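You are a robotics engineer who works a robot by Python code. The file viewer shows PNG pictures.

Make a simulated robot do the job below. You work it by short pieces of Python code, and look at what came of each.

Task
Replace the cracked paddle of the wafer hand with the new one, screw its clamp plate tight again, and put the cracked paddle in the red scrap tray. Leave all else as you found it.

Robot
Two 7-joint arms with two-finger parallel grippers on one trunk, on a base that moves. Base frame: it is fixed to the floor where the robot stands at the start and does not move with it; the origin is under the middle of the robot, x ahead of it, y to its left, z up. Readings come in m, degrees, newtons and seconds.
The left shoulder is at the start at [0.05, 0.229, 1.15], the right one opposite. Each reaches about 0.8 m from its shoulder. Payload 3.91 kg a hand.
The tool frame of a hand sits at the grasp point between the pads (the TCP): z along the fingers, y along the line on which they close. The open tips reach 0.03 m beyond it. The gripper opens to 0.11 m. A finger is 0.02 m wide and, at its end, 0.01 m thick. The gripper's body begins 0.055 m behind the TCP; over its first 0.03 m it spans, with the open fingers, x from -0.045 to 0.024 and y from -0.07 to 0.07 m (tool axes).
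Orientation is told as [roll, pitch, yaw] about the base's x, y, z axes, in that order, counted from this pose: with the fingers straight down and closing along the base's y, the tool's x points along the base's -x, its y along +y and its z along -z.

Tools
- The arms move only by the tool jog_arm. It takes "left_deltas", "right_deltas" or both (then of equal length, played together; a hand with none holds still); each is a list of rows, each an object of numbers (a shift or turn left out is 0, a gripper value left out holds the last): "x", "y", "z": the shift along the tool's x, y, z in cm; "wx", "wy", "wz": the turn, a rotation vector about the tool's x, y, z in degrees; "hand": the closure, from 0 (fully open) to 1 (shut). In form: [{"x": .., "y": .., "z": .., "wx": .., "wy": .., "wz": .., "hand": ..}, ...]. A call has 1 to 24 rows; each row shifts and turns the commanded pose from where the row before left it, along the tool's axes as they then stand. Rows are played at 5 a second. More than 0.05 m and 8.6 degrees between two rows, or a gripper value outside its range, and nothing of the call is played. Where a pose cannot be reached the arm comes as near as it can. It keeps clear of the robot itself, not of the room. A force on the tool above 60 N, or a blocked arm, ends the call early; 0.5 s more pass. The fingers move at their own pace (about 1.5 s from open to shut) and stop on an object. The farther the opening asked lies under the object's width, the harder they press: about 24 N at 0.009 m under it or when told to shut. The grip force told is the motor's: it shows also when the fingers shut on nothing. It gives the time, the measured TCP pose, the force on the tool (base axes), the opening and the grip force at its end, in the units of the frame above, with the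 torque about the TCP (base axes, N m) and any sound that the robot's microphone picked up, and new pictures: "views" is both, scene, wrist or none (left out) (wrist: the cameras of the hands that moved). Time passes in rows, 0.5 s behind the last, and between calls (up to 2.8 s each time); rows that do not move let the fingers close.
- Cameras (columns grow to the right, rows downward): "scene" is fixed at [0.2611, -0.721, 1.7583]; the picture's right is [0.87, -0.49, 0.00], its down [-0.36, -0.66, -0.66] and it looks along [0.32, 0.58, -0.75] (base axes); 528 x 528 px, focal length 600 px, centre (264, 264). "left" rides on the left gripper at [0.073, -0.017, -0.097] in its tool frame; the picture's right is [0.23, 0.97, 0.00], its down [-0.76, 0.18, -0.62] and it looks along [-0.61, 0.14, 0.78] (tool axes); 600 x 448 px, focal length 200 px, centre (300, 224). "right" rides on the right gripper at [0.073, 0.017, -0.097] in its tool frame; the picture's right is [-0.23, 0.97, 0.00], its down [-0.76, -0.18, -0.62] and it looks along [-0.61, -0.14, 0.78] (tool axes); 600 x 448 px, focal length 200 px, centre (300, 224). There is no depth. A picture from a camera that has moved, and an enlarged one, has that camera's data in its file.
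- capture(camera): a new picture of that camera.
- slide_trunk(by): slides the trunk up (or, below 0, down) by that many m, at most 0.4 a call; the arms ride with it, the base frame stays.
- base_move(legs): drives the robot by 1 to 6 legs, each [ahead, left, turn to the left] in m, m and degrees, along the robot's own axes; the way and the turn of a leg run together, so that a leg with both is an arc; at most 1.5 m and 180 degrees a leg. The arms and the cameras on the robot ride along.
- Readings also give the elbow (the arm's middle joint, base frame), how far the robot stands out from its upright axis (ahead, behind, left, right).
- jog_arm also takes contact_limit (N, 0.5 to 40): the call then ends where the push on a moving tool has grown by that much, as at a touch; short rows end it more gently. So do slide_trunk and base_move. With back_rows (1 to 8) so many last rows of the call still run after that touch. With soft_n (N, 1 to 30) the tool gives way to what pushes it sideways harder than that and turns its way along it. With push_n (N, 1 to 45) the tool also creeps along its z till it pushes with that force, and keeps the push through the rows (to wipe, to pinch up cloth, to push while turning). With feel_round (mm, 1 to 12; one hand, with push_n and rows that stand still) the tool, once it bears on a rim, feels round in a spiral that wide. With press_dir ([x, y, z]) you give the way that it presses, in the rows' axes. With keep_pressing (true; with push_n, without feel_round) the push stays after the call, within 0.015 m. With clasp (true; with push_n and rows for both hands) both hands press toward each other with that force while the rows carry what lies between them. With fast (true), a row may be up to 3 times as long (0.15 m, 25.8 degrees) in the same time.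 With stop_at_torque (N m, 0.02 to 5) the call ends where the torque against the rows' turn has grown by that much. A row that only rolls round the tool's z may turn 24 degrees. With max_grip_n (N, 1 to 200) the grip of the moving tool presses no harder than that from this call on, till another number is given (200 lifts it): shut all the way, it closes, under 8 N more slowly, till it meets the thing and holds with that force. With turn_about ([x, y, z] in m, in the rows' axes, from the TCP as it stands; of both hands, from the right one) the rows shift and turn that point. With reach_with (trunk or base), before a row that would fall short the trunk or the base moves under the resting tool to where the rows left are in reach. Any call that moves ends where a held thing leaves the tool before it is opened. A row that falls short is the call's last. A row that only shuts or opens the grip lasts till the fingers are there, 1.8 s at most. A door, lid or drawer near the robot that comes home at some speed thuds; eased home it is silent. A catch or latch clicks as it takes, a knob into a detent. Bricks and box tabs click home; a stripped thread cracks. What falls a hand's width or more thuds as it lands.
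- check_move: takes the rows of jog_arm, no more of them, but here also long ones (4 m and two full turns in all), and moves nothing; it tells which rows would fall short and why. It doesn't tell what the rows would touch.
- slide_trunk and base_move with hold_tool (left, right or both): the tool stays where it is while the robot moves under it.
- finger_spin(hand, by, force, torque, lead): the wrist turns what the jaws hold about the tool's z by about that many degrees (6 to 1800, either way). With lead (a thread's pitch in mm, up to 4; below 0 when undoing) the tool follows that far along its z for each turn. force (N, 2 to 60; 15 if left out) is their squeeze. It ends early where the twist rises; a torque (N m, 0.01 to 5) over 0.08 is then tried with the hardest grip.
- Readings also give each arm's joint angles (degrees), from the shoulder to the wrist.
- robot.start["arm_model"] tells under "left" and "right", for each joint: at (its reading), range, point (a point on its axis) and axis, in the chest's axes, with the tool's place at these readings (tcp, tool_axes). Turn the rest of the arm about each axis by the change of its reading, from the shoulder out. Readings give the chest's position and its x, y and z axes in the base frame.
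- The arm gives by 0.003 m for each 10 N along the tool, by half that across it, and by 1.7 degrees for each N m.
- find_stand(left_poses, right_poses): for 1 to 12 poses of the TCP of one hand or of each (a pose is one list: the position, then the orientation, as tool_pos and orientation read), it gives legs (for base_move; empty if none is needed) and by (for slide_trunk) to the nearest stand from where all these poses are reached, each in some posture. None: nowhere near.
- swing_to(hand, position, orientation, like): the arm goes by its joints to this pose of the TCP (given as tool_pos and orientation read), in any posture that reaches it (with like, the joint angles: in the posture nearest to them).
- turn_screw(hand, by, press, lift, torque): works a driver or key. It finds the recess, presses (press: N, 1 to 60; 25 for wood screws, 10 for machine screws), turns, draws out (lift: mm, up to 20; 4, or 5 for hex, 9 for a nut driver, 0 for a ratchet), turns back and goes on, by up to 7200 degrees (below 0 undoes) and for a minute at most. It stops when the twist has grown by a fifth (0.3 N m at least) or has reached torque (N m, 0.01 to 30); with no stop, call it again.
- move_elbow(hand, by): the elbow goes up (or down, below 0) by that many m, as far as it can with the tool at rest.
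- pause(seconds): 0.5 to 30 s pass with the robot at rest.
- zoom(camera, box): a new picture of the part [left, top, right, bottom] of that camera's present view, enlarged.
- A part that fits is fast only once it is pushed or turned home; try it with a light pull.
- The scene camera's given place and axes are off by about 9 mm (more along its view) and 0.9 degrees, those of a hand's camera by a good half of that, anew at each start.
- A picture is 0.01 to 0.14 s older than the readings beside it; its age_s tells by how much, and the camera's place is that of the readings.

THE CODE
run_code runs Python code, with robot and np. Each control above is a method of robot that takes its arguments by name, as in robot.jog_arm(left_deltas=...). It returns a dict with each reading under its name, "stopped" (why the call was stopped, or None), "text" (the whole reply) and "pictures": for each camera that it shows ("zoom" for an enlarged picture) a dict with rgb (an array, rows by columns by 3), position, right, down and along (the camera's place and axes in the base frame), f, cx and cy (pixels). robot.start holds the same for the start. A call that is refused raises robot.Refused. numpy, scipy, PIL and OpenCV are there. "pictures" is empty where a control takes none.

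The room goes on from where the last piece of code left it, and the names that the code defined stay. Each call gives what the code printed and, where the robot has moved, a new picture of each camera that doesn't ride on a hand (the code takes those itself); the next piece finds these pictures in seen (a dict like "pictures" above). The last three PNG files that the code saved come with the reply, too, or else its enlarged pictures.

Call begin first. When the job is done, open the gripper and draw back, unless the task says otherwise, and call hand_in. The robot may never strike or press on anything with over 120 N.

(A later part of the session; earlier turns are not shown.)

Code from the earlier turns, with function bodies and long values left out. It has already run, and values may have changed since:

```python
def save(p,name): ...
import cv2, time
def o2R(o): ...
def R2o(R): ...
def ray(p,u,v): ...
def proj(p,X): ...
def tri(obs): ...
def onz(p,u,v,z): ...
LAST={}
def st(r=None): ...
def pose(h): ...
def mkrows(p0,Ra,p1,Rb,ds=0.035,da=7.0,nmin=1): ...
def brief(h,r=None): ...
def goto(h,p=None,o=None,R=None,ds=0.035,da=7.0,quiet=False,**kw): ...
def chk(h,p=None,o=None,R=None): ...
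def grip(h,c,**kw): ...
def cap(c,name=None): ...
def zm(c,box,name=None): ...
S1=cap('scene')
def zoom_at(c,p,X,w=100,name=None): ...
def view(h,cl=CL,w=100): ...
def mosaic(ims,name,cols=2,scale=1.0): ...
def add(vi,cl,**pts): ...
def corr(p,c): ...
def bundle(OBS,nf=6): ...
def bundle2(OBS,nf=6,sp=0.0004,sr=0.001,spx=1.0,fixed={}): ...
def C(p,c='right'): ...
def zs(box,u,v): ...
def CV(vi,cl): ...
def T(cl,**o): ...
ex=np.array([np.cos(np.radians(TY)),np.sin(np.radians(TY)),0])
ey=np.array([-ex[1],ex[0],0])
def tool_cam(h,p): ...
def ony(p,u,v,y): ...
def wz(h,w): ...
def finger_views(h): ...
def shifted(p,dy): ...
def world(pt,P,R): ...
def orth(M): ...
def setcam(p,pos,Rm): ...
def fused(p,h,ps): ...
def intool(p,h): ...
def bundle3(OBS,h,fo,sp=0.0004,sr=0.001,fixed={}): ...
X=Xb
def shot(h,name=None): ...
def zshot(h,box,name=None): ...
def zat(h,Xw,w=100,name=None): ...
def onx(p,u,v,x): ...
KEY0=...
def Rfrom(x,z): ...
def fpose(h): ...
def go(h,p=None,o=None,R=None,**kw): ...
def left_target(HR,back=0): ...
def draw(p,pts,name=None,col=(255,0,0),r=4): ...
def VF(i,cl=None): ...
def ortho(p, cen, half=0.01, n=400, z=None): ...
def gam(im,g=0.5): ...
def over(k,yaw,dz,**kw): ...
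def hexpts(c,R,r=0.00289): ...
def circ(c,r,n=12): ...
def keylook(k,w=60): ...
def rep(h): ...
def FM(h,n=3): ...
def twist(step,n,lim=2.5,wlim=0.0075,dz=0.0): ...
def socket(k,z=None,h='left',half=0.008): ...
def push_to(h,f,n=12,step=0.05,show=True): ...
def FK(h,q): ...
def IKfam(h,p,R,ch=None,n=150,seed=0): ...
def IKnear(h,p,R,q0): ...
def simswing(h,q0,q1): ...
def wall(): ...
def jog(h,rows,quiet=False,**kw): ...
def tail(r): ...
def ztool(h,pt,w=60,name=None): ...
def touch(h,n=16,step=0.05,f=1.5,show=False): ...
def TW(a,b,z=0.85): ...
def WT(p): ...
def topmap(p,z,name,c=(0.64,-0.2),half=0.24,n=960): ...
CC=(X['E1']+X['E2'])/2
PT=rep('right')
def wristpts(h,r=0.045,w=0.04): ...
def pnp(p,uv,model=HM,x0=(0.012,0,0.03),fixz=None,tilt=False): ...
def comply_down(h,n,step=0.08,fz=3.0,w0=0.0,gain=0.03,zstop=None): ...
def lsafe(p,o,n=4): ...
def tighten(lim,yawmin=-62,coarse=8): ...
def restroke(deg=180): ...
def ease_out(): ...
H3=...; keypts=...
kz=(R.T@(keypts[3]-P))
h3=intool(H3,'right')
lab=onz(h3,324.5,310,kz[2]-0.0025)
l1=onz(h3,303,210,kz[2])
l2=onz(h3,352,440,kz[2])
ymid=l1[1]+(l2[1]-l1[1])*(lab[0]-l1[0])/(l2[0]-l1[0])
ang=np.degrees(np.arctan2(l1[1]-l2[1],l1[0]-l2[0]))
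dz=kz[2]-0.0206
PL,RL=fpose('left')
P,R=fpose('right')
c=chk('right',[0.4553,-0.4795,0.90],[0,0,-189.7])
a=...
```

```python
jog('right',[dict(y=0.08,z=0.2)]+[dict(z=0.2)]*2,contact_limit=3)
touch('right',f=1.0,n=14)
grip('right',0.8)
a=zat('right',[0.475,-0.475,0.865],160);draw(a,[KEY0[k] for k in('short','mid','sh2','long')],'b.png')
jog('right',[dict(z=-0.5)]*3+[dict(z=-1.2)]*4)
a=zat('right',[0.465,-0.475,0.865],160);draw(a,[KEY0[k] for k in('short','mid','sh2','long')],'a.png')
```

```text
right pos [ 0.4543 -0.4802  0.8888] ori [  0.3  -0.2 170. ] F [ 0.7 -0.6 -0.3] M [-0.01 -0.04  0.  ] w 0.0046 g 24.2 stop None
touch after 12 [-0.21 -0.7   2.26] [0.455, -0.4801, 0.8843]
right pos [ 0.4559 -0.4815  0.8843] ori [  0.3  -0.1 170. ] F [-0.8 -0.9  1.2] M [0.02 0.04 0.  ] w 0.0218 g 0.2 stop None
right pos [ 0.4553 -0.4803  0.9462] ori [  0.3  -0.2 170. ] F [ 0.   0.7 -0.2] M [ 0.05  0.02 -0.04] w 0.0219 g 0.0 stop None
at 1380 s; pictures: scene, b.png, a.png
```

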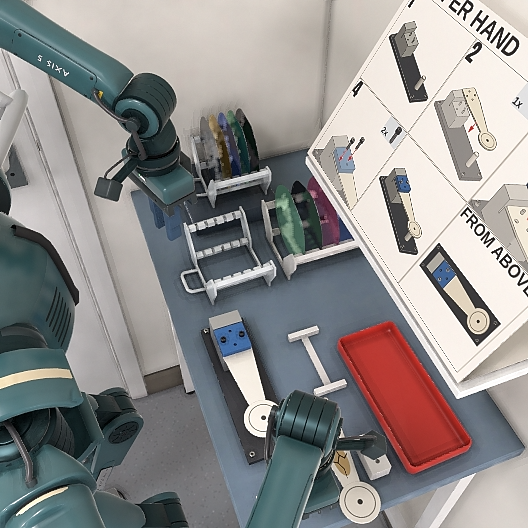

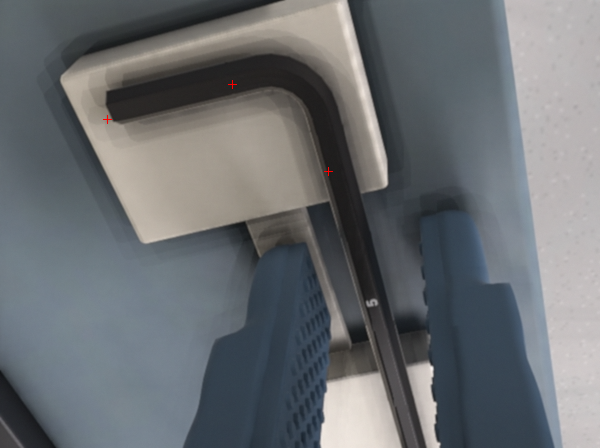

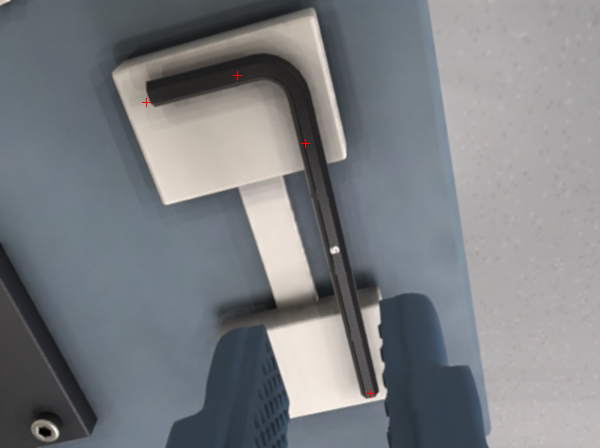

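```python
go('right',TW(0.56,-0.33,0.955),[0,0,-99.2],ds=0.02)
grip('right',1-0.062/0.11)
go('right',TW(0.585,-0.284,0.92),[0,0,-99.2],ds=0.015)
go('right',PT[0]+[0,0,0.010],[0,0,-99.2],ds=0.008,contact_limit=4);print(LAST['right_elbow'])
a=ztool('right',[0.006,0,0.034],130,'a.png')
```

```text
right pos [ 0.4987 -0.4165  0.9546] ori [  0.14   0.09 -99.4 ] F [0.11 0.33 0.02] M [0. 0. 0.] w 0.0219 g 0.0 stop None
right pos [ 0.4984 -0.4167  0.9542] ori [  0.2   0.  -99.4] F [-0.9  0.9  0.2] M [0.03 0.   0.01] w 0.0621 g 0.1 stop None
right pos [ 0.5251 -0.3862  0.9301] ori [ -2.71  -1.8  -97.11] F [-14.19 -27.85  25.59] M [-0.47  1.43  1.21] w 0.0641 g 6.0 stop None
right pos [ 0.5284 -0.3851  0.9305] ori [ -2.94  -2.18 -96.8 ] F [ 0.05 -2.06  4.31] M [-0.01  0.15  0.09] w 0.0618 g 0.0 stop stopped in row 1 (right hand): the force on the tool changed by as much as was asked; the commanded pose now lies on the row's line, as far along as the tool got
[0.3471, -0.61, 1.1441]
at 1390 s; pictures: scene, a.png
```

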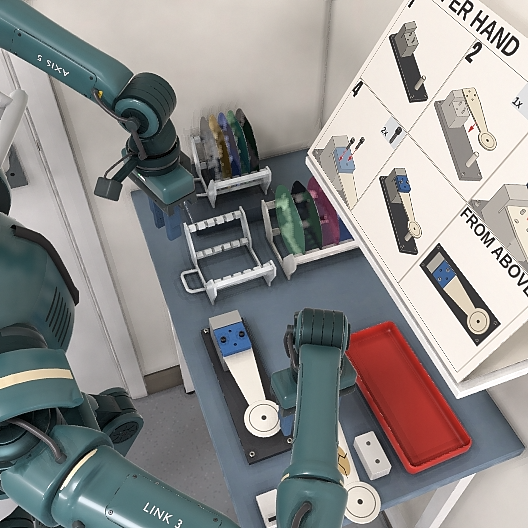

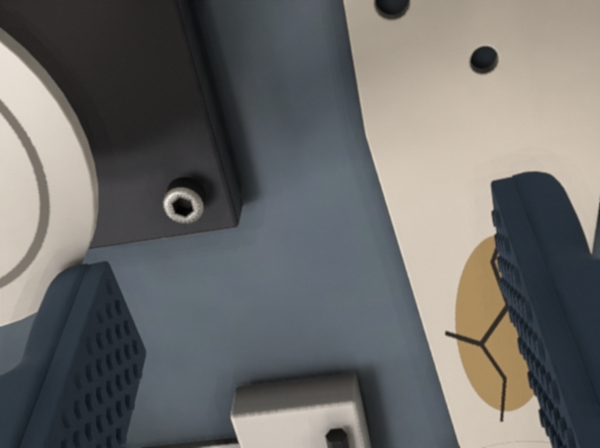

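```python
print(LAST['text'])
P,R=fpose('right')
go('right',P+0.003*ex-0.003*ey+[0,0,0.03],R=R,ds=0.006)
go('right',TW(0.54,-0.27,0.99),[0,0,-99.4],ds=0.015,da=4)
a=zat('right',X['A']+0.02*ey,160);draw(a,[X['A']],'a.png')
go('right',TW(0.522,-0.19,1.0),[0,0,-99.4],ds=0.02)
b=zat('right',CC-0.04*ey,220);draw(b,[X['A'],X['E1'],X['E2']],'b.png')
```

```text
time_s: 1389.8
left_tool_pos: [0.4499, -0.0991, 1.1288]
left_orientation: [0.1, -0.1, 10.1]
left_ft_force: [0.0, 0.3, -0.2]
left_mean force: [0.13, 0.15, 0.35]
left_moment: [0.02, -0.01, -0.02]
left_width: 0.0225
left_grasp_force: 0.2
left_joint angles: [168.5, -0.9, -138.3, 109.6, -8.0, 61.4, -124.9]
left_elbow: [0.2544, 0.0935, 1.4445]
right_tool_pos: [0.5282, -0.3855, 0.9305]
right_orientation: [-2.9, -2.2, -96.9]
right_ft_force: [-0.2, -2.3, 6.0]
right_mean force: [0.34, -2.12, 4.79]
right_moment: [-0.01, 0.22, 0.06]
right_width: 0.0618
right_grasp_force: 0.1
right_joint angles: [90.5, 60.9, -95.4, 114.9, -90.3, 88.8, -29.1]
right_elbow: [0.3471, -0.61, 1.1441]
trunk travel left (down, up): [-0.365, 0.138]
robot x, y, heading: [0.1277, -0.1208, -0.1]
stands out: [0.463, 0.295, 0.295, 0.554]
chest position: [0.1287, -0.1201, 1.1462]
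chest axes: [[1.0, 0.0, 0.0003], [0.0, 1.0, 0.0], [-0.0003, 0.0, 1.0]]
stops so far: 1
right pos [ 0.5293 -0.3884  0.9592] ori [ -2.89  -2.09 -96.87] F [ 0.16 -0.19  0.13] M [0.03 0.   0.01] w 0.0621 g 0.0 stop None
right pos [ 0.4894 -0.3546  0.9888] ori [ -0.05   0.17 -99.6 ] F [ 0.42  0.21 -0.23] M [ 0.02 -0.01  0.  ] w 0.0621 g 0.0 stop None
right pos [ 0.483  -0.2734  1.0012] ori [  0.04   0.2  -99.57] F [ 0.16  0.09 -0.13] M [ 0.   -0.01  0.  ] w 0.0621 g 0.0 stop None
at 1399 s; pictures: scene, a.png, b.png
```

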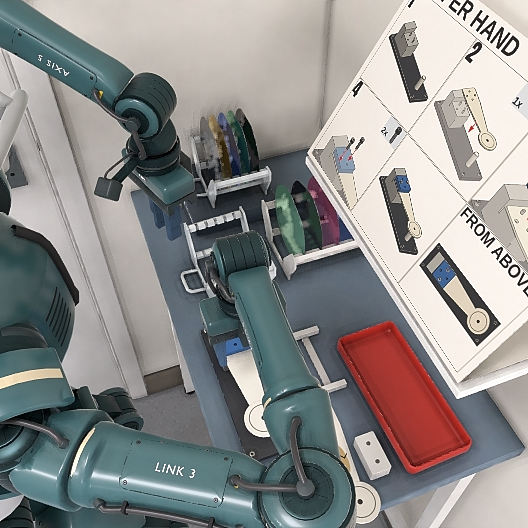

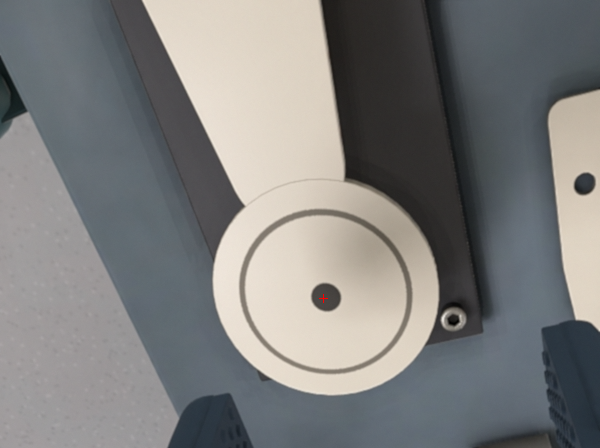

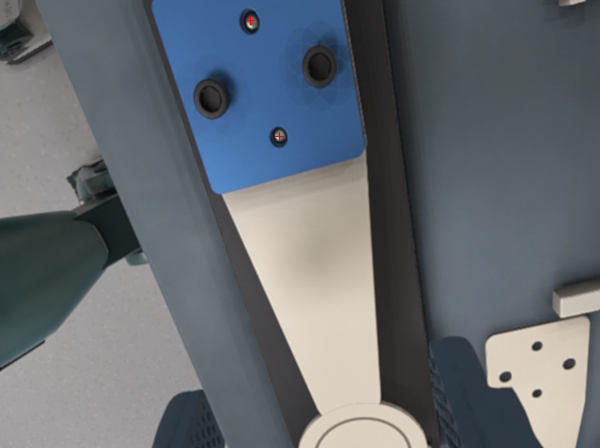

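```python
mosaic([socket('F1',h='right'),socket('F2',h='right')],'b.png',cols=2)
go('right',TW(0.60,-0.28,0.965),[0,0,-99.2],ds=0.015)
go('right',[PT[0][0],PT[0][1],0.942],[0,0,-99.2],ds=0.008,contact_limit=4)
go('right',PT[0]+[0,0,0.010],[0,0,-99.2],ds=0.008,contact_limit=4);print(LAST['right_elbow'])
a=ztool('right',[0.006,0,0.034],130,'a.png')
```

```text
right pos [ 0.5476 -0.374   0.9649] ori [  0.14  -0.09 -99.24] F [-0.05 -0.15  0.08] M [0.06 0.04 0.  ] w 0.0621 g 0.1 stop None
right pos [ 0.5614 -0.3799  0.9422] ori [  0.17  -0.11 -99.29] F [-0.03 -0.03 -0.39] M [ 0.02 -0.02  0.  ] w 0.0621 g 0.1 stop None
right pos [ 0.5616 -0.379   0.8897] ori [ -0.14   0.04 -99.03] F [-0.11 -0.24  0.01] M [ 0.   -0.01 -0.02] w 0.0621 g 0.0 stop None
[0.3639, -0.5958, 1.1324]
at 1410 s; pictures: scene, b.png, a.png
```

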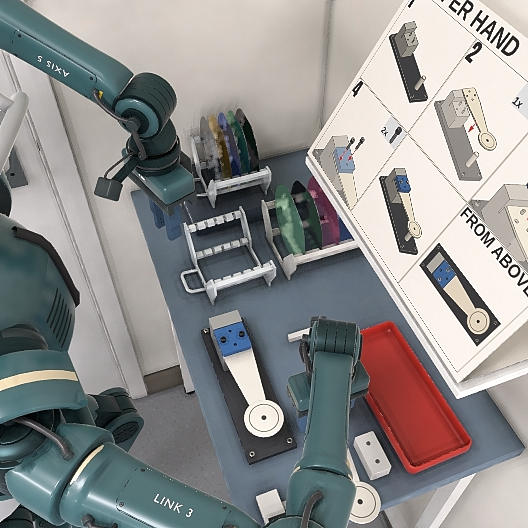

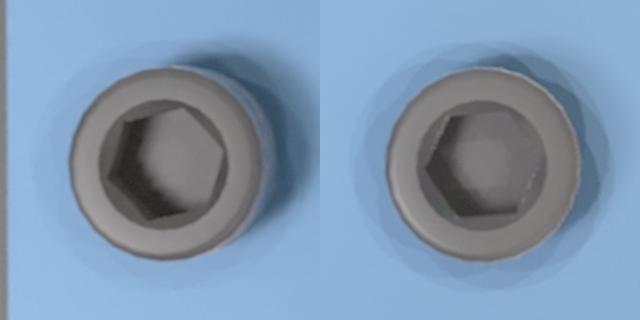

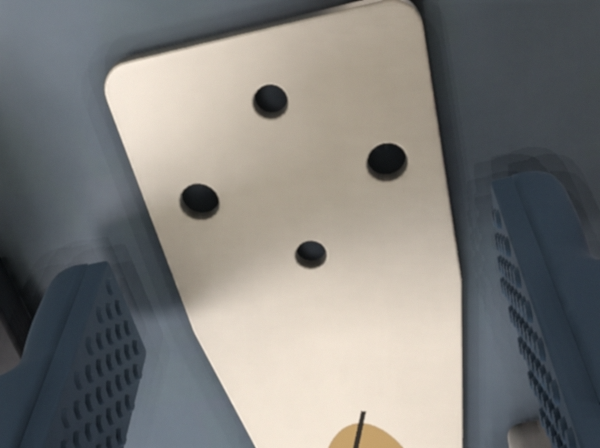

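```python
x=pnp(a,[(270.5,101),(311,254),(199.5,201),(387,161.5)])
jog('right',[dict(x=float(x[0]*100-1.25),y=float(x[1]*100),z=0.2)]+[dict(z=0.2)]*3,contact_limit=3)
touch('right',f=1.2,n=12)
jog('right',[dict(z=-0.09)],quiet=True)
grip('right',1.0,max_grip_n=200);rep('right')
jog('right',[dict(z=-0.25)]*4,contact_limit=4);rep('right')
a=ztool('right',[0.006,0,0.028],130,'a.png')
def ledge_clear(h='right'):
    P,R=pose(h);w=P-0.19*R[:,2];e=np.array(LAST[h+'_elbow']);out=[]
    for s in np.linspace(0,1,21):
        c=WT(w+(e-w)*s);r_=0.036+0.014*s
        out.append(np.hypot(max(0.691-c[0],0),max(1.147-c[2],0))-r_)
    return round(float(min(out)),4)
print(ledge_clear())
```

```text
t mm [12.73  0.41 36.72] wz 0.23 tilt [0. 0.] res [ 0.2 -0.1 -0.2 -0.1 -0.   0.3 -0.  -0.1]
right pos [ 0.5626 -0.3791  0.8813] ori [ -0.1   0.  -99. ] F [ 0.2 -0.4 -0.6] M [-0.02  0.    0.02] w 0.0621 g 0.0 stop None
touch after 6 [-0.46 -0.48  2.57] [0.5629, -0.3791, 0.8798]
right pos [ 0.5629 -0.3791  0.8798] ori [ -0.1   0.1 -99.1] F [ 0.8 -0.6  0. ] M [-0.01  0.02  0.01] w 0.0498 g 23.4 stop None
right pos [ 0.5625 -0.3793  0.88  ] ori [ -0.07   0.02 -99.02] F [0.08 0.13 0.42] M [ 0.02  0.   -0.01] w 0.0498 g 24.1 t 1417.9
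right pos [ 0.5616 -0.3793  0.8902] ori [ -0.1   0.2 -99.1] F [-0.2  0.2 -1.3] M [ 0.05 -0.02  0.03] w 0.0498 g 23.9 stop None
right pos [ 0.5619 -0.3791  0.8899] ori [ -0.13   0.17 -98.98] F [ 0.01  0.08 -0.73] M [0.07 0.   0.01] w 0.0498 g 23.8 t 1419.6
0.0644
at 1420 s; pictures: scene, a.png
```

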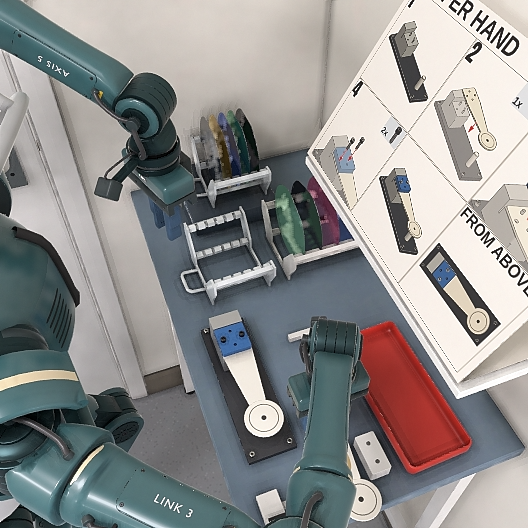

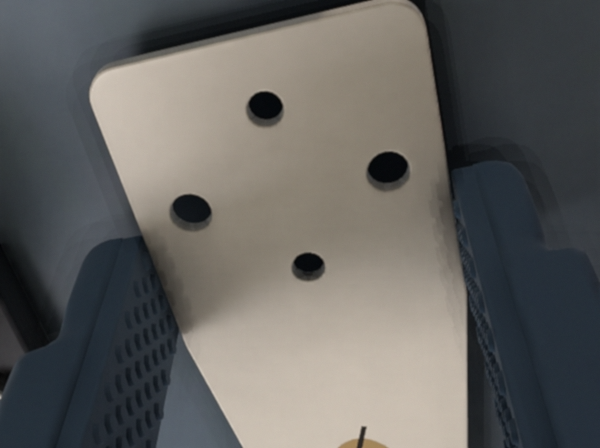

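```python
go('right',TW(0.619,-0.282,0.9095),[0,-2,-99.0],ds=0.006,contact_limit=3)
go('right',TW(0.625,-0.217,0.9095),[0,-2,-98.6],ds=0.01,contact_limit=3)
st(robot.move_elbow(hand='right',by=-0.05));print(LAST['right_elbow'],LAST['right_joint angles'],ledge_clear())
c=chk('right',TW(0.756,-0.217,0.9095),[0,-2,-98.6])
P,R=fpose('right');print(WT(P))
rows=mkrows(P,R,TW(0.756,-0.217,0.9095),R,0.0095)
for i in range(0,len(rows),2):
    r=jog('right',rows[i:i+2],quiet=True,contact_limit=3);lc=ledge_clear();print(WT(pose('right')[0]),WT(np.array(LAST['right_elbow'])),lc,LAST['right_ft_force'],r['stopped'] or '')
    if r['stopped'] or lc<0.008: break
b=shot('right','b.png')
```

```text
right pos [ 0.5653 -0.3801  0.9099] ori [  0.11  -2.13 -98.96] F [-0.39  0.47 -0.99] M [ 0.05 -0.03  0.02] w 0.0498 g 23.4 stop None
right pos [ 0.5821 -0.3154  0.9086] ori [ -0.2   -1.9  -98.67] F [-0.09 -0.35 -0.65] M [ 0.05 -0.03  0.01] w 0.0498 g 23.6 stop None
[0.4065, -0.5514, 1.09] [74.0, 44.5, -78.1, 103.4, -101.5, 94.9, -23.9] 0.045
every row is in reach
[ 0.6258 -0.2161  0.9085]
[ 0.6439 -0.2158  0.9099] [ 0.4967 -0.4711  1.0881] 0.0303 [-0.3, 0.0, 0.4] 
[ 0.6635 -0.2165  0.9101] [ 0.4991 -0.4618  1.0884] 0.0182 [0.8, -0.4, -0.5] 
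[ 0.6798 -0.2166  0.9101] [ 0.503  -0.4533  1.0932] 0.0122 [-0.2, -0.1, -1.3] 
[ 0.6995 -0.2156  0.9111] [ 0.5116 -0.4431  1.0913] 0.0098 [-0.7, -0.3, -0.3] 
[ 0.7184 -0.2172  0.91  ] [ 0.5159 -0.4322  1.0961] 0.0096 [-0.5, -1.0, -2.1] 
[ 0.7368 -0.2185  0.9111] [ 0.5222 -0.4232  1.0977] 0.0079 [0.3, -1.0, -0.7]
at 1435 s; pictures: scene, b.png
```

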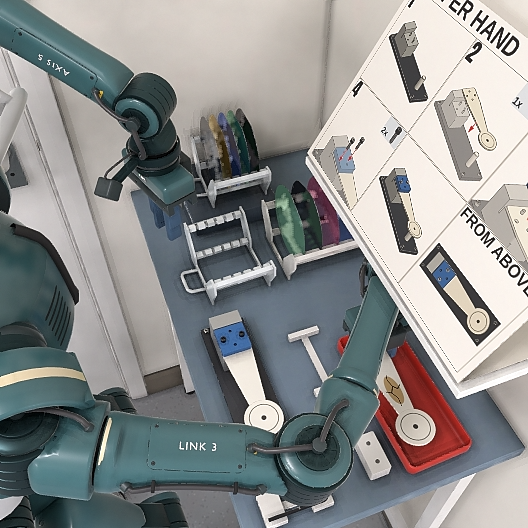

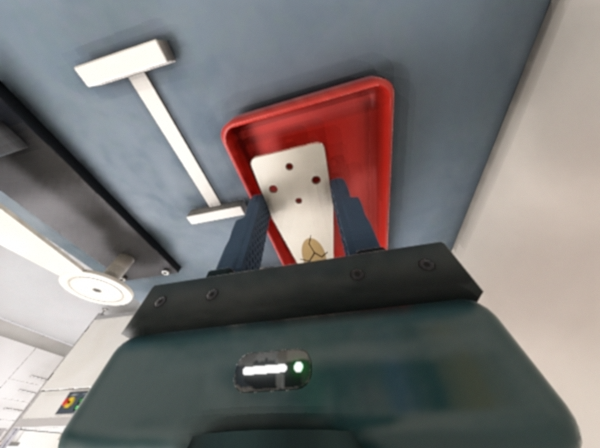

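```python
st(robot.move_elbow(hand='right',by=-0.025));print(LAST['right_elbow'],LAST['right_joint angles'],ledge_clear())
go('right',TW(0.757,-0.217,0.9075),[0,-2,-98.6],ds=0.007,contact_limit=3);print(ledge_clear())
b=ztool('right',[0.02,0,0.035],200,'b.png')
P,R=fpose('right');W=world(b,P,R)
s=C(zm('scene',[320,300,490,490],'a.png'),'scene')
def outline(P,R,z): return [np.r_[(P+R@[x,y,0.0265])[:2],z] for x,y in [(0.0375,0.025),(0.0375,-0.025),(0,0.044),(0,-0.044),(-0.1355,0.03),(-0.1355,-0.03),(-0.1655,0)]]
draw(s,outline(P,R,0.872),'a.png',col=(0,255,0));draw(W,outline(P,R,0.872),'b.png',col=(0,255,0))
print([WT(p)[:2] for p in outline(P,R,0.872)])
```

```text
[0.4428, -0.4928, 1.0702] [72.9, 31.3, -68.7, 72.1, -108.9, 98.3, -44.4] 0.0106
right pos [ 0.711  -0.3381  0.9082] ori [ -0.15  -1.86 -98.69] F [ 0.   -0.13 -0.5 ] M [ 0.04 -0.02  0.  ] w 0.0498 g 23.7 stop None
0.0129
[array([ 0.7811, -0.1806]), array([ 0.7311, -0.1812]), array([ 0.8006, -0.2179]), array([ 0.7126, -0.219 ]), array([ 0.7882, -0.3535]), array([ 0.7282, -0.3542]), array([ 0.7586, -0.3838])]
at 1439 s; pictures: scene, a.png, b.png
```

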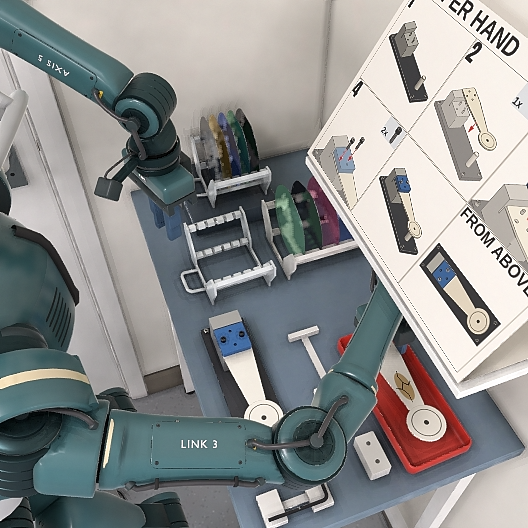

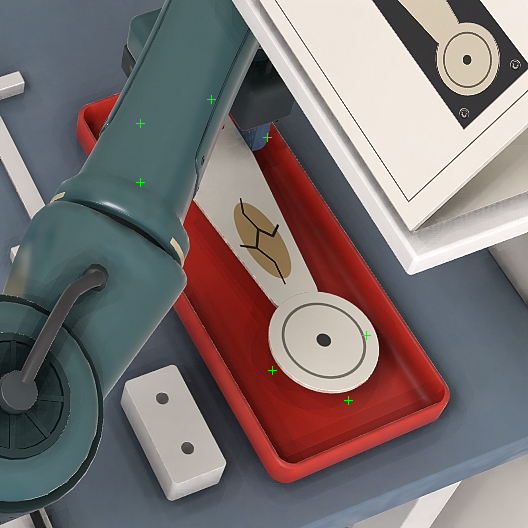

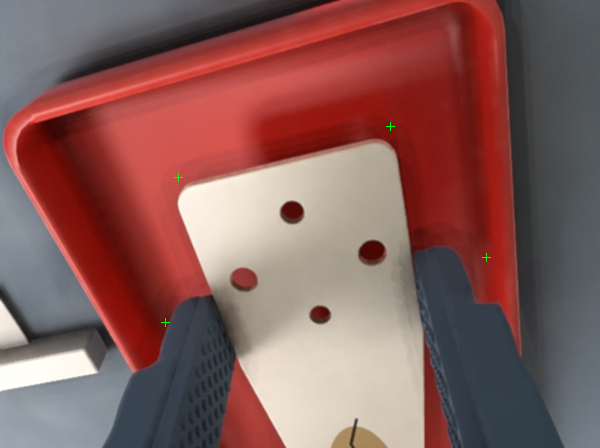

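```python
go('right',TW(0.757,-0.217,0.8885),[0,-0.2,-98.6],ds=0.004,contact_limit=3)
touch('right',f=0.8,n=18)
rep('right')
grip('right',1-0.056/0.11);st();print(LAST['right_mean force'])
b=ztool('right',[0.02,0,0.035],200,'b.png')
```

```text
right pos [ 0.7116 -0.3375  0.889 ] ori [  0.15  -0.79 -98.8 ] F [ 0.12 -0.21 -0.72] M [ 0.06  0.02 -0.01] w 0.0498 g 23.3 stop None
touch after 9 [ 0.57 -0.13  1.34] [0.71, -0.3363, 0.8834]
right pos [ 0.7106 -0.3367  0.8835] ori [  0.12  -0.33 -98.73] F [ 1.27 -0.72  1.84] M [0.15 0.02 0.  ] w 0.0498 g 23.8 t 1450.0
right pos [ 0.7099 -0.3361  0.8832] ori [  0.   -0.4 -98.3] F [-0.6  0.8 -0.1] M [ 0.03 -0.01 -0.04] w 0.0558 g 0.5 stop None
[-0.37, 0.11, 1.04]
at 1452 s; pictures: scene, b.png
```

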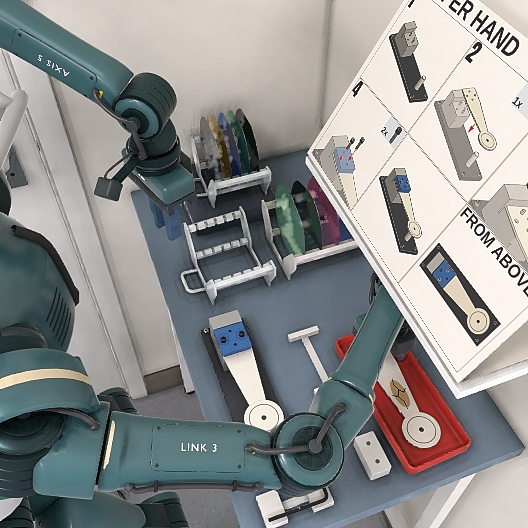

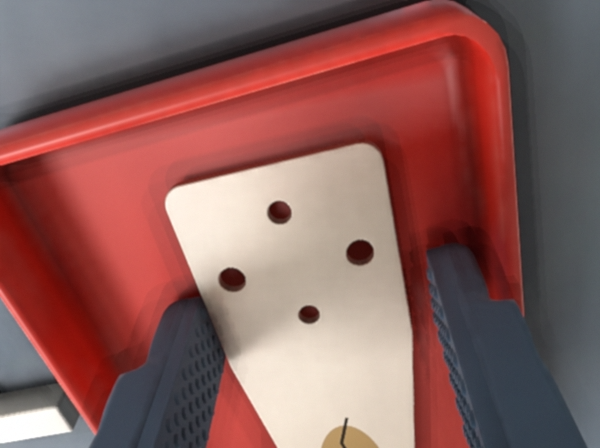

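```python
go('right',TW(0.757,-0.217,0.9075),[0,0,-98.6],ds=0.005,contact_limit=3);print(ledge_clear())
P,R=fpose('right')
rows=mkrows(P,R,TW(0.622,-0.217,0.9075),R,0.0095)
for i in range(0,len(rows),3):
    r=jog('right',rows[i:i+3],quiet=True,contact_limit=3);lc=ledge_clear();print(WT(pose('right')[0]),WT(np.array(LAST['right_elbow'])),lc,r['stopped'] or '')
    if r['stopped'] or lc<0.006: break
else:
    go('right',TW(0.612,-0.217,0.955),[0,0,-98.6],ds=0.01,contact_limit=4)
    go('right',TW(0.55,-0.217,1.01),[0,-5,-40],ds=0.015)
    go('right',TW(0.545,-0.24,1.05),[0,-8,-9.4],ds=0.015)
    b=shot('right','b.png')
```

```text
right pos [ 0.7108 -0.3378  0.9077] ori [  0.3    0.15 -98.73] F [-0.13 -0.05  0.21] M [0.02 0.   0.01] w 0.0558 g 0.1 stop None
0.0133
[ 0.7291 -0.2179  0.9086] [ 0.5124 -0.4243  1.0677] 0.0124 
[ 0.7026 -0.2184  0.9073] [ 0.5023 -0.4442  1.0589] 0.0137 
[ 0.677  -0.2178  0.9089] [ 0.4951 -0.4552  1.056 ] 0.0144 
[ 0.6487 -0.2179  0.9075] [ 0.4863 -0.467   1.0536] 0.0298 
[ 0.6218 -0.2171  0.9069] [ 0.478  -0.478   1.0508] 0.0502 
right pos [ 0.5696 -0.314   0.9554] ori [ -0.31  -0.18 -98.81] F [0.19 0.1  0.27] M [ 0.   -0.01  0.01] w 0.0558 g 0.1 stop None
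right pos [ 0.5055 -0.304   1.0092] ori [  0.09  -5.01 -39.84] F [-0.11  0.15  0.03] M [0.   0.03 0.  ] w 0.0558 g 0.1 stop None
right pos [ 0.499  -0.3256  1.0519] ori [ 0.02 -8.35 -9.53] F [0.14 0.16 0.12] M [-0.02  0.01  0.  ] w 0.0558 g 0.1 stop None
at 1472 s; pictures: scene, b.png
```

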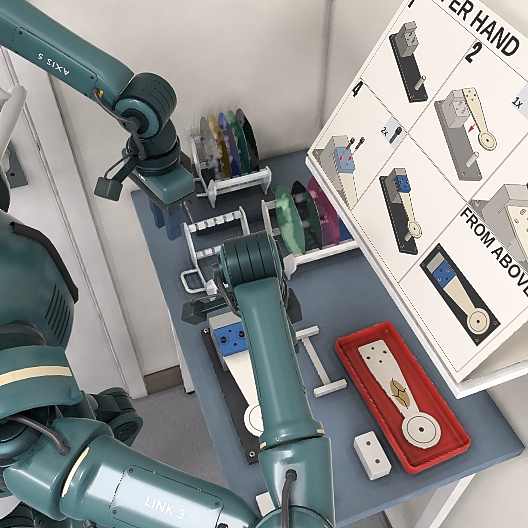

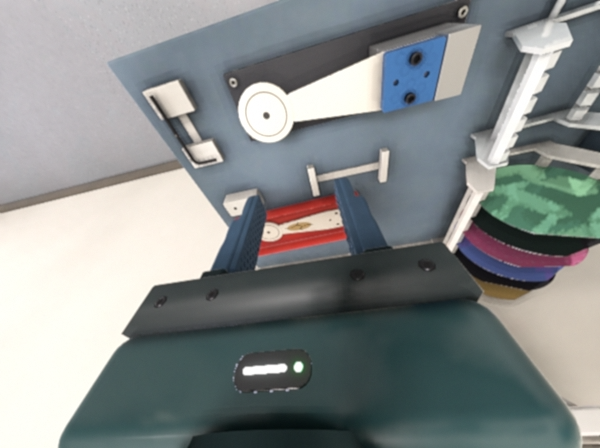

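```python
a=zat('right',CC-0.02*ey,150,'a.png')
go('right',[0.45,-0.40,1.10],[0,-5,-9.4],ds=0.02)
go('right',[0.40,-0.52,1.12],[0,0,-30],ds=0.02);print(LAST['right_elbow'],LAST['right_joint angles'])
grip('right',0.0);grip('left',0.0);print(wall())
Sf=cap('scene')
d=np.abs(cv2.GaussianBlur(Sf['rgb'].astype(float),(3,3),0)-cv2.GaussianBlur(S1['rgb'].astype(float),(3,3),0)).max(2)
mosaic([S1['rgb'],Sf['rgb'],np.dstack([np.clip(d*3,0,255)]*3)],'b.png',cols=3)
zm('scene',[190,290,490,528],'c.png');print(LAST['text'])
```

```text
right pos [ 0.4499 -0.4012  1.1001] ori [ 0.06 -5.02 -9.52] F [-0.23  0.12  0.14] M [ 0.   -0.02 -0.01] w 0.0558 g 0.0 stop None
NOTE ['right hand out of reach, approached as far as the arm can: row 6 (row 6: joint 6 at its end (1 is at the shoulder); short by 0.015 m and 2.0 degrees)']
right pos [ 0.4143 -0.4882  1.1152] ori [  0.13  -1.11 -24.46] F [-0.06  0.12 -0.35] M [0.02 0.01 0.03] w 0.0558 g 0.0 stop None
[0.2045, -0.657, 1.1674] [97.7, 88.4, -64.8, 127.1, -69.7, 115.0, -112.4]
right pos [ 0.4147 -0.4883  1.1146] ori [  0.1  -1.1 -24.5] F [-0.6 -0.2  0.4] M [ 0.02 -0.02  0.03] w 0.1103 g 0.0 stop None
left pos [ 0.4518 -0.0995  1.1299] ori [ 0.1 -0.1 10.1] F [-0.3 -0.2 -0.4] M [0.   0.03 0.04] w 0.1098 g 0.1 stop None
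0.1305819768105483
time_s: 1482.3
left_tool_pos: [0.4518, -0.0995, 1.1299]
left_orientation: [0.1, -0.1, 10.1]
left_ft_force: [-0.3, -0.2, -0.4]
left_mean force: [0.07, -0.15, 0.1]
left_moment: [0.0, 0.03, 0.04]
left_width: 0.1098
left_grasp_force: 0.1
left_joint angles: [167.8, -1.5, -138.6, 110.9, -8.1, 59.2, -124.8]
left_elbow: [0.2601, 0.0893, 1.4551]
right_tool_pos: [0.4147, -0.4883, 1.1146]
right_orientation: [0.1, -1.1, -24.5]
right_ft_force: [1.2, -0.2, 0.4]
right_mean force: [-0.07, 0.15, -0.22]
right_moment: [0.01, 0.0, 0.02]
right_width: 0.1103
right_grasp_force: 0.2
right_joint angles: [97.7, 88.4, -64.8, 127.0, -69.6, 115.0, -112.4]
right_elbow: [0.2045, -0.657, 1.1674]
left joints allow a turn about the tool's z of: [100.0, -300.0]
trunk travel left (down, up): [-0.377, 0.126]
robot x, y, heading: [0.1277, -0.1208, -0.1]
stands out: [0.371, 0.295, 0.295, 0.601]
chest position: [0.1283, -0.1195, 1.1565]
chest axes: [[1.0, 0.0, 0.0], [0.0, 1.0, 0.0], [0.0, 0.0, 1.0]]
stops so far: 1
at 1482 s; pictures: scene, a.png, b.png, c.png
```

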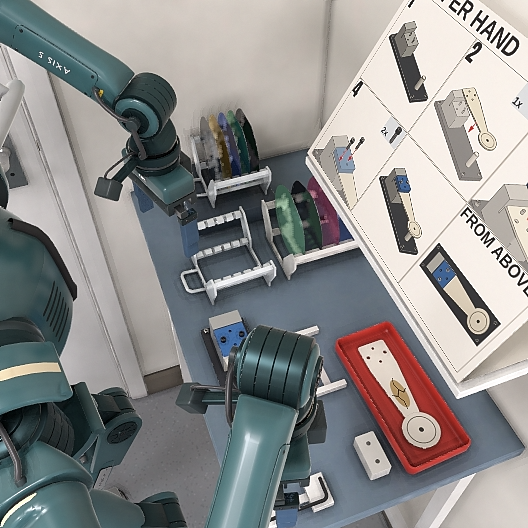

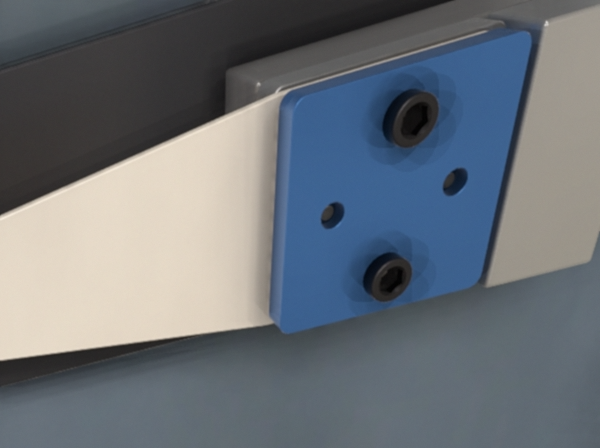

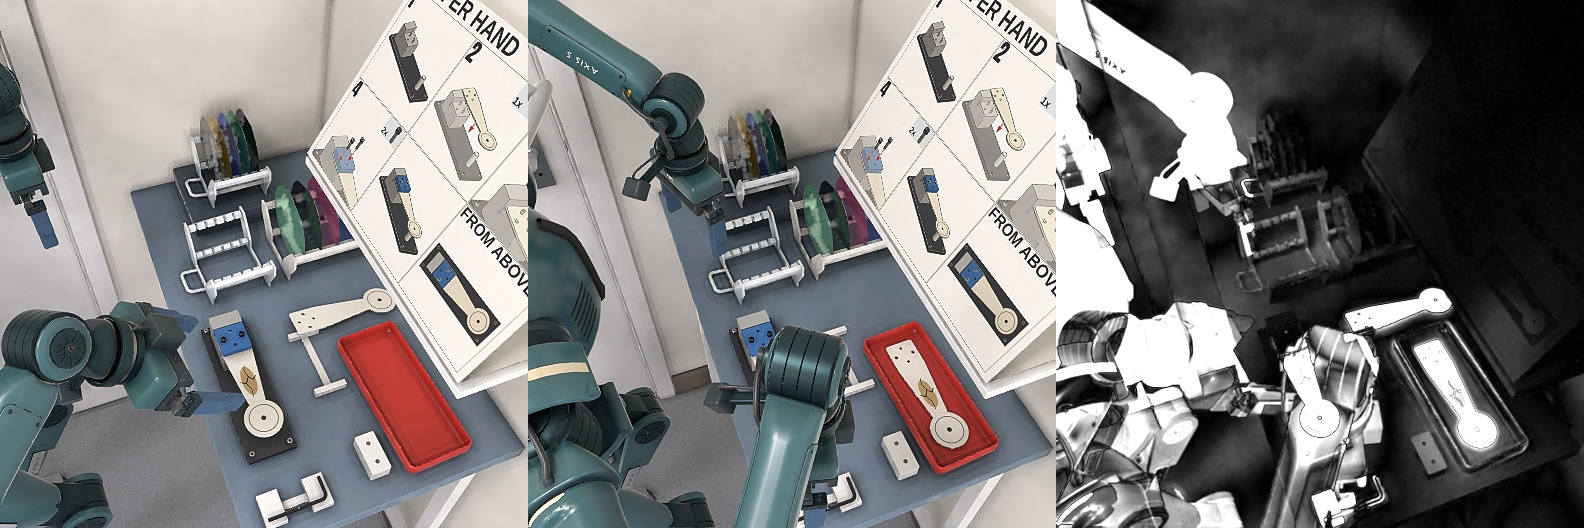

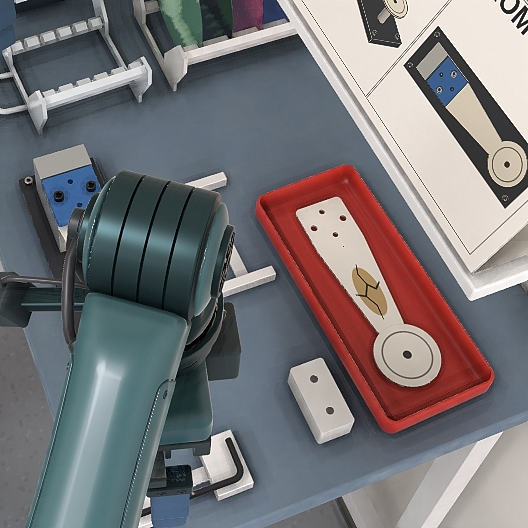

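Request:
hand_in()

```text
Handed in.
```

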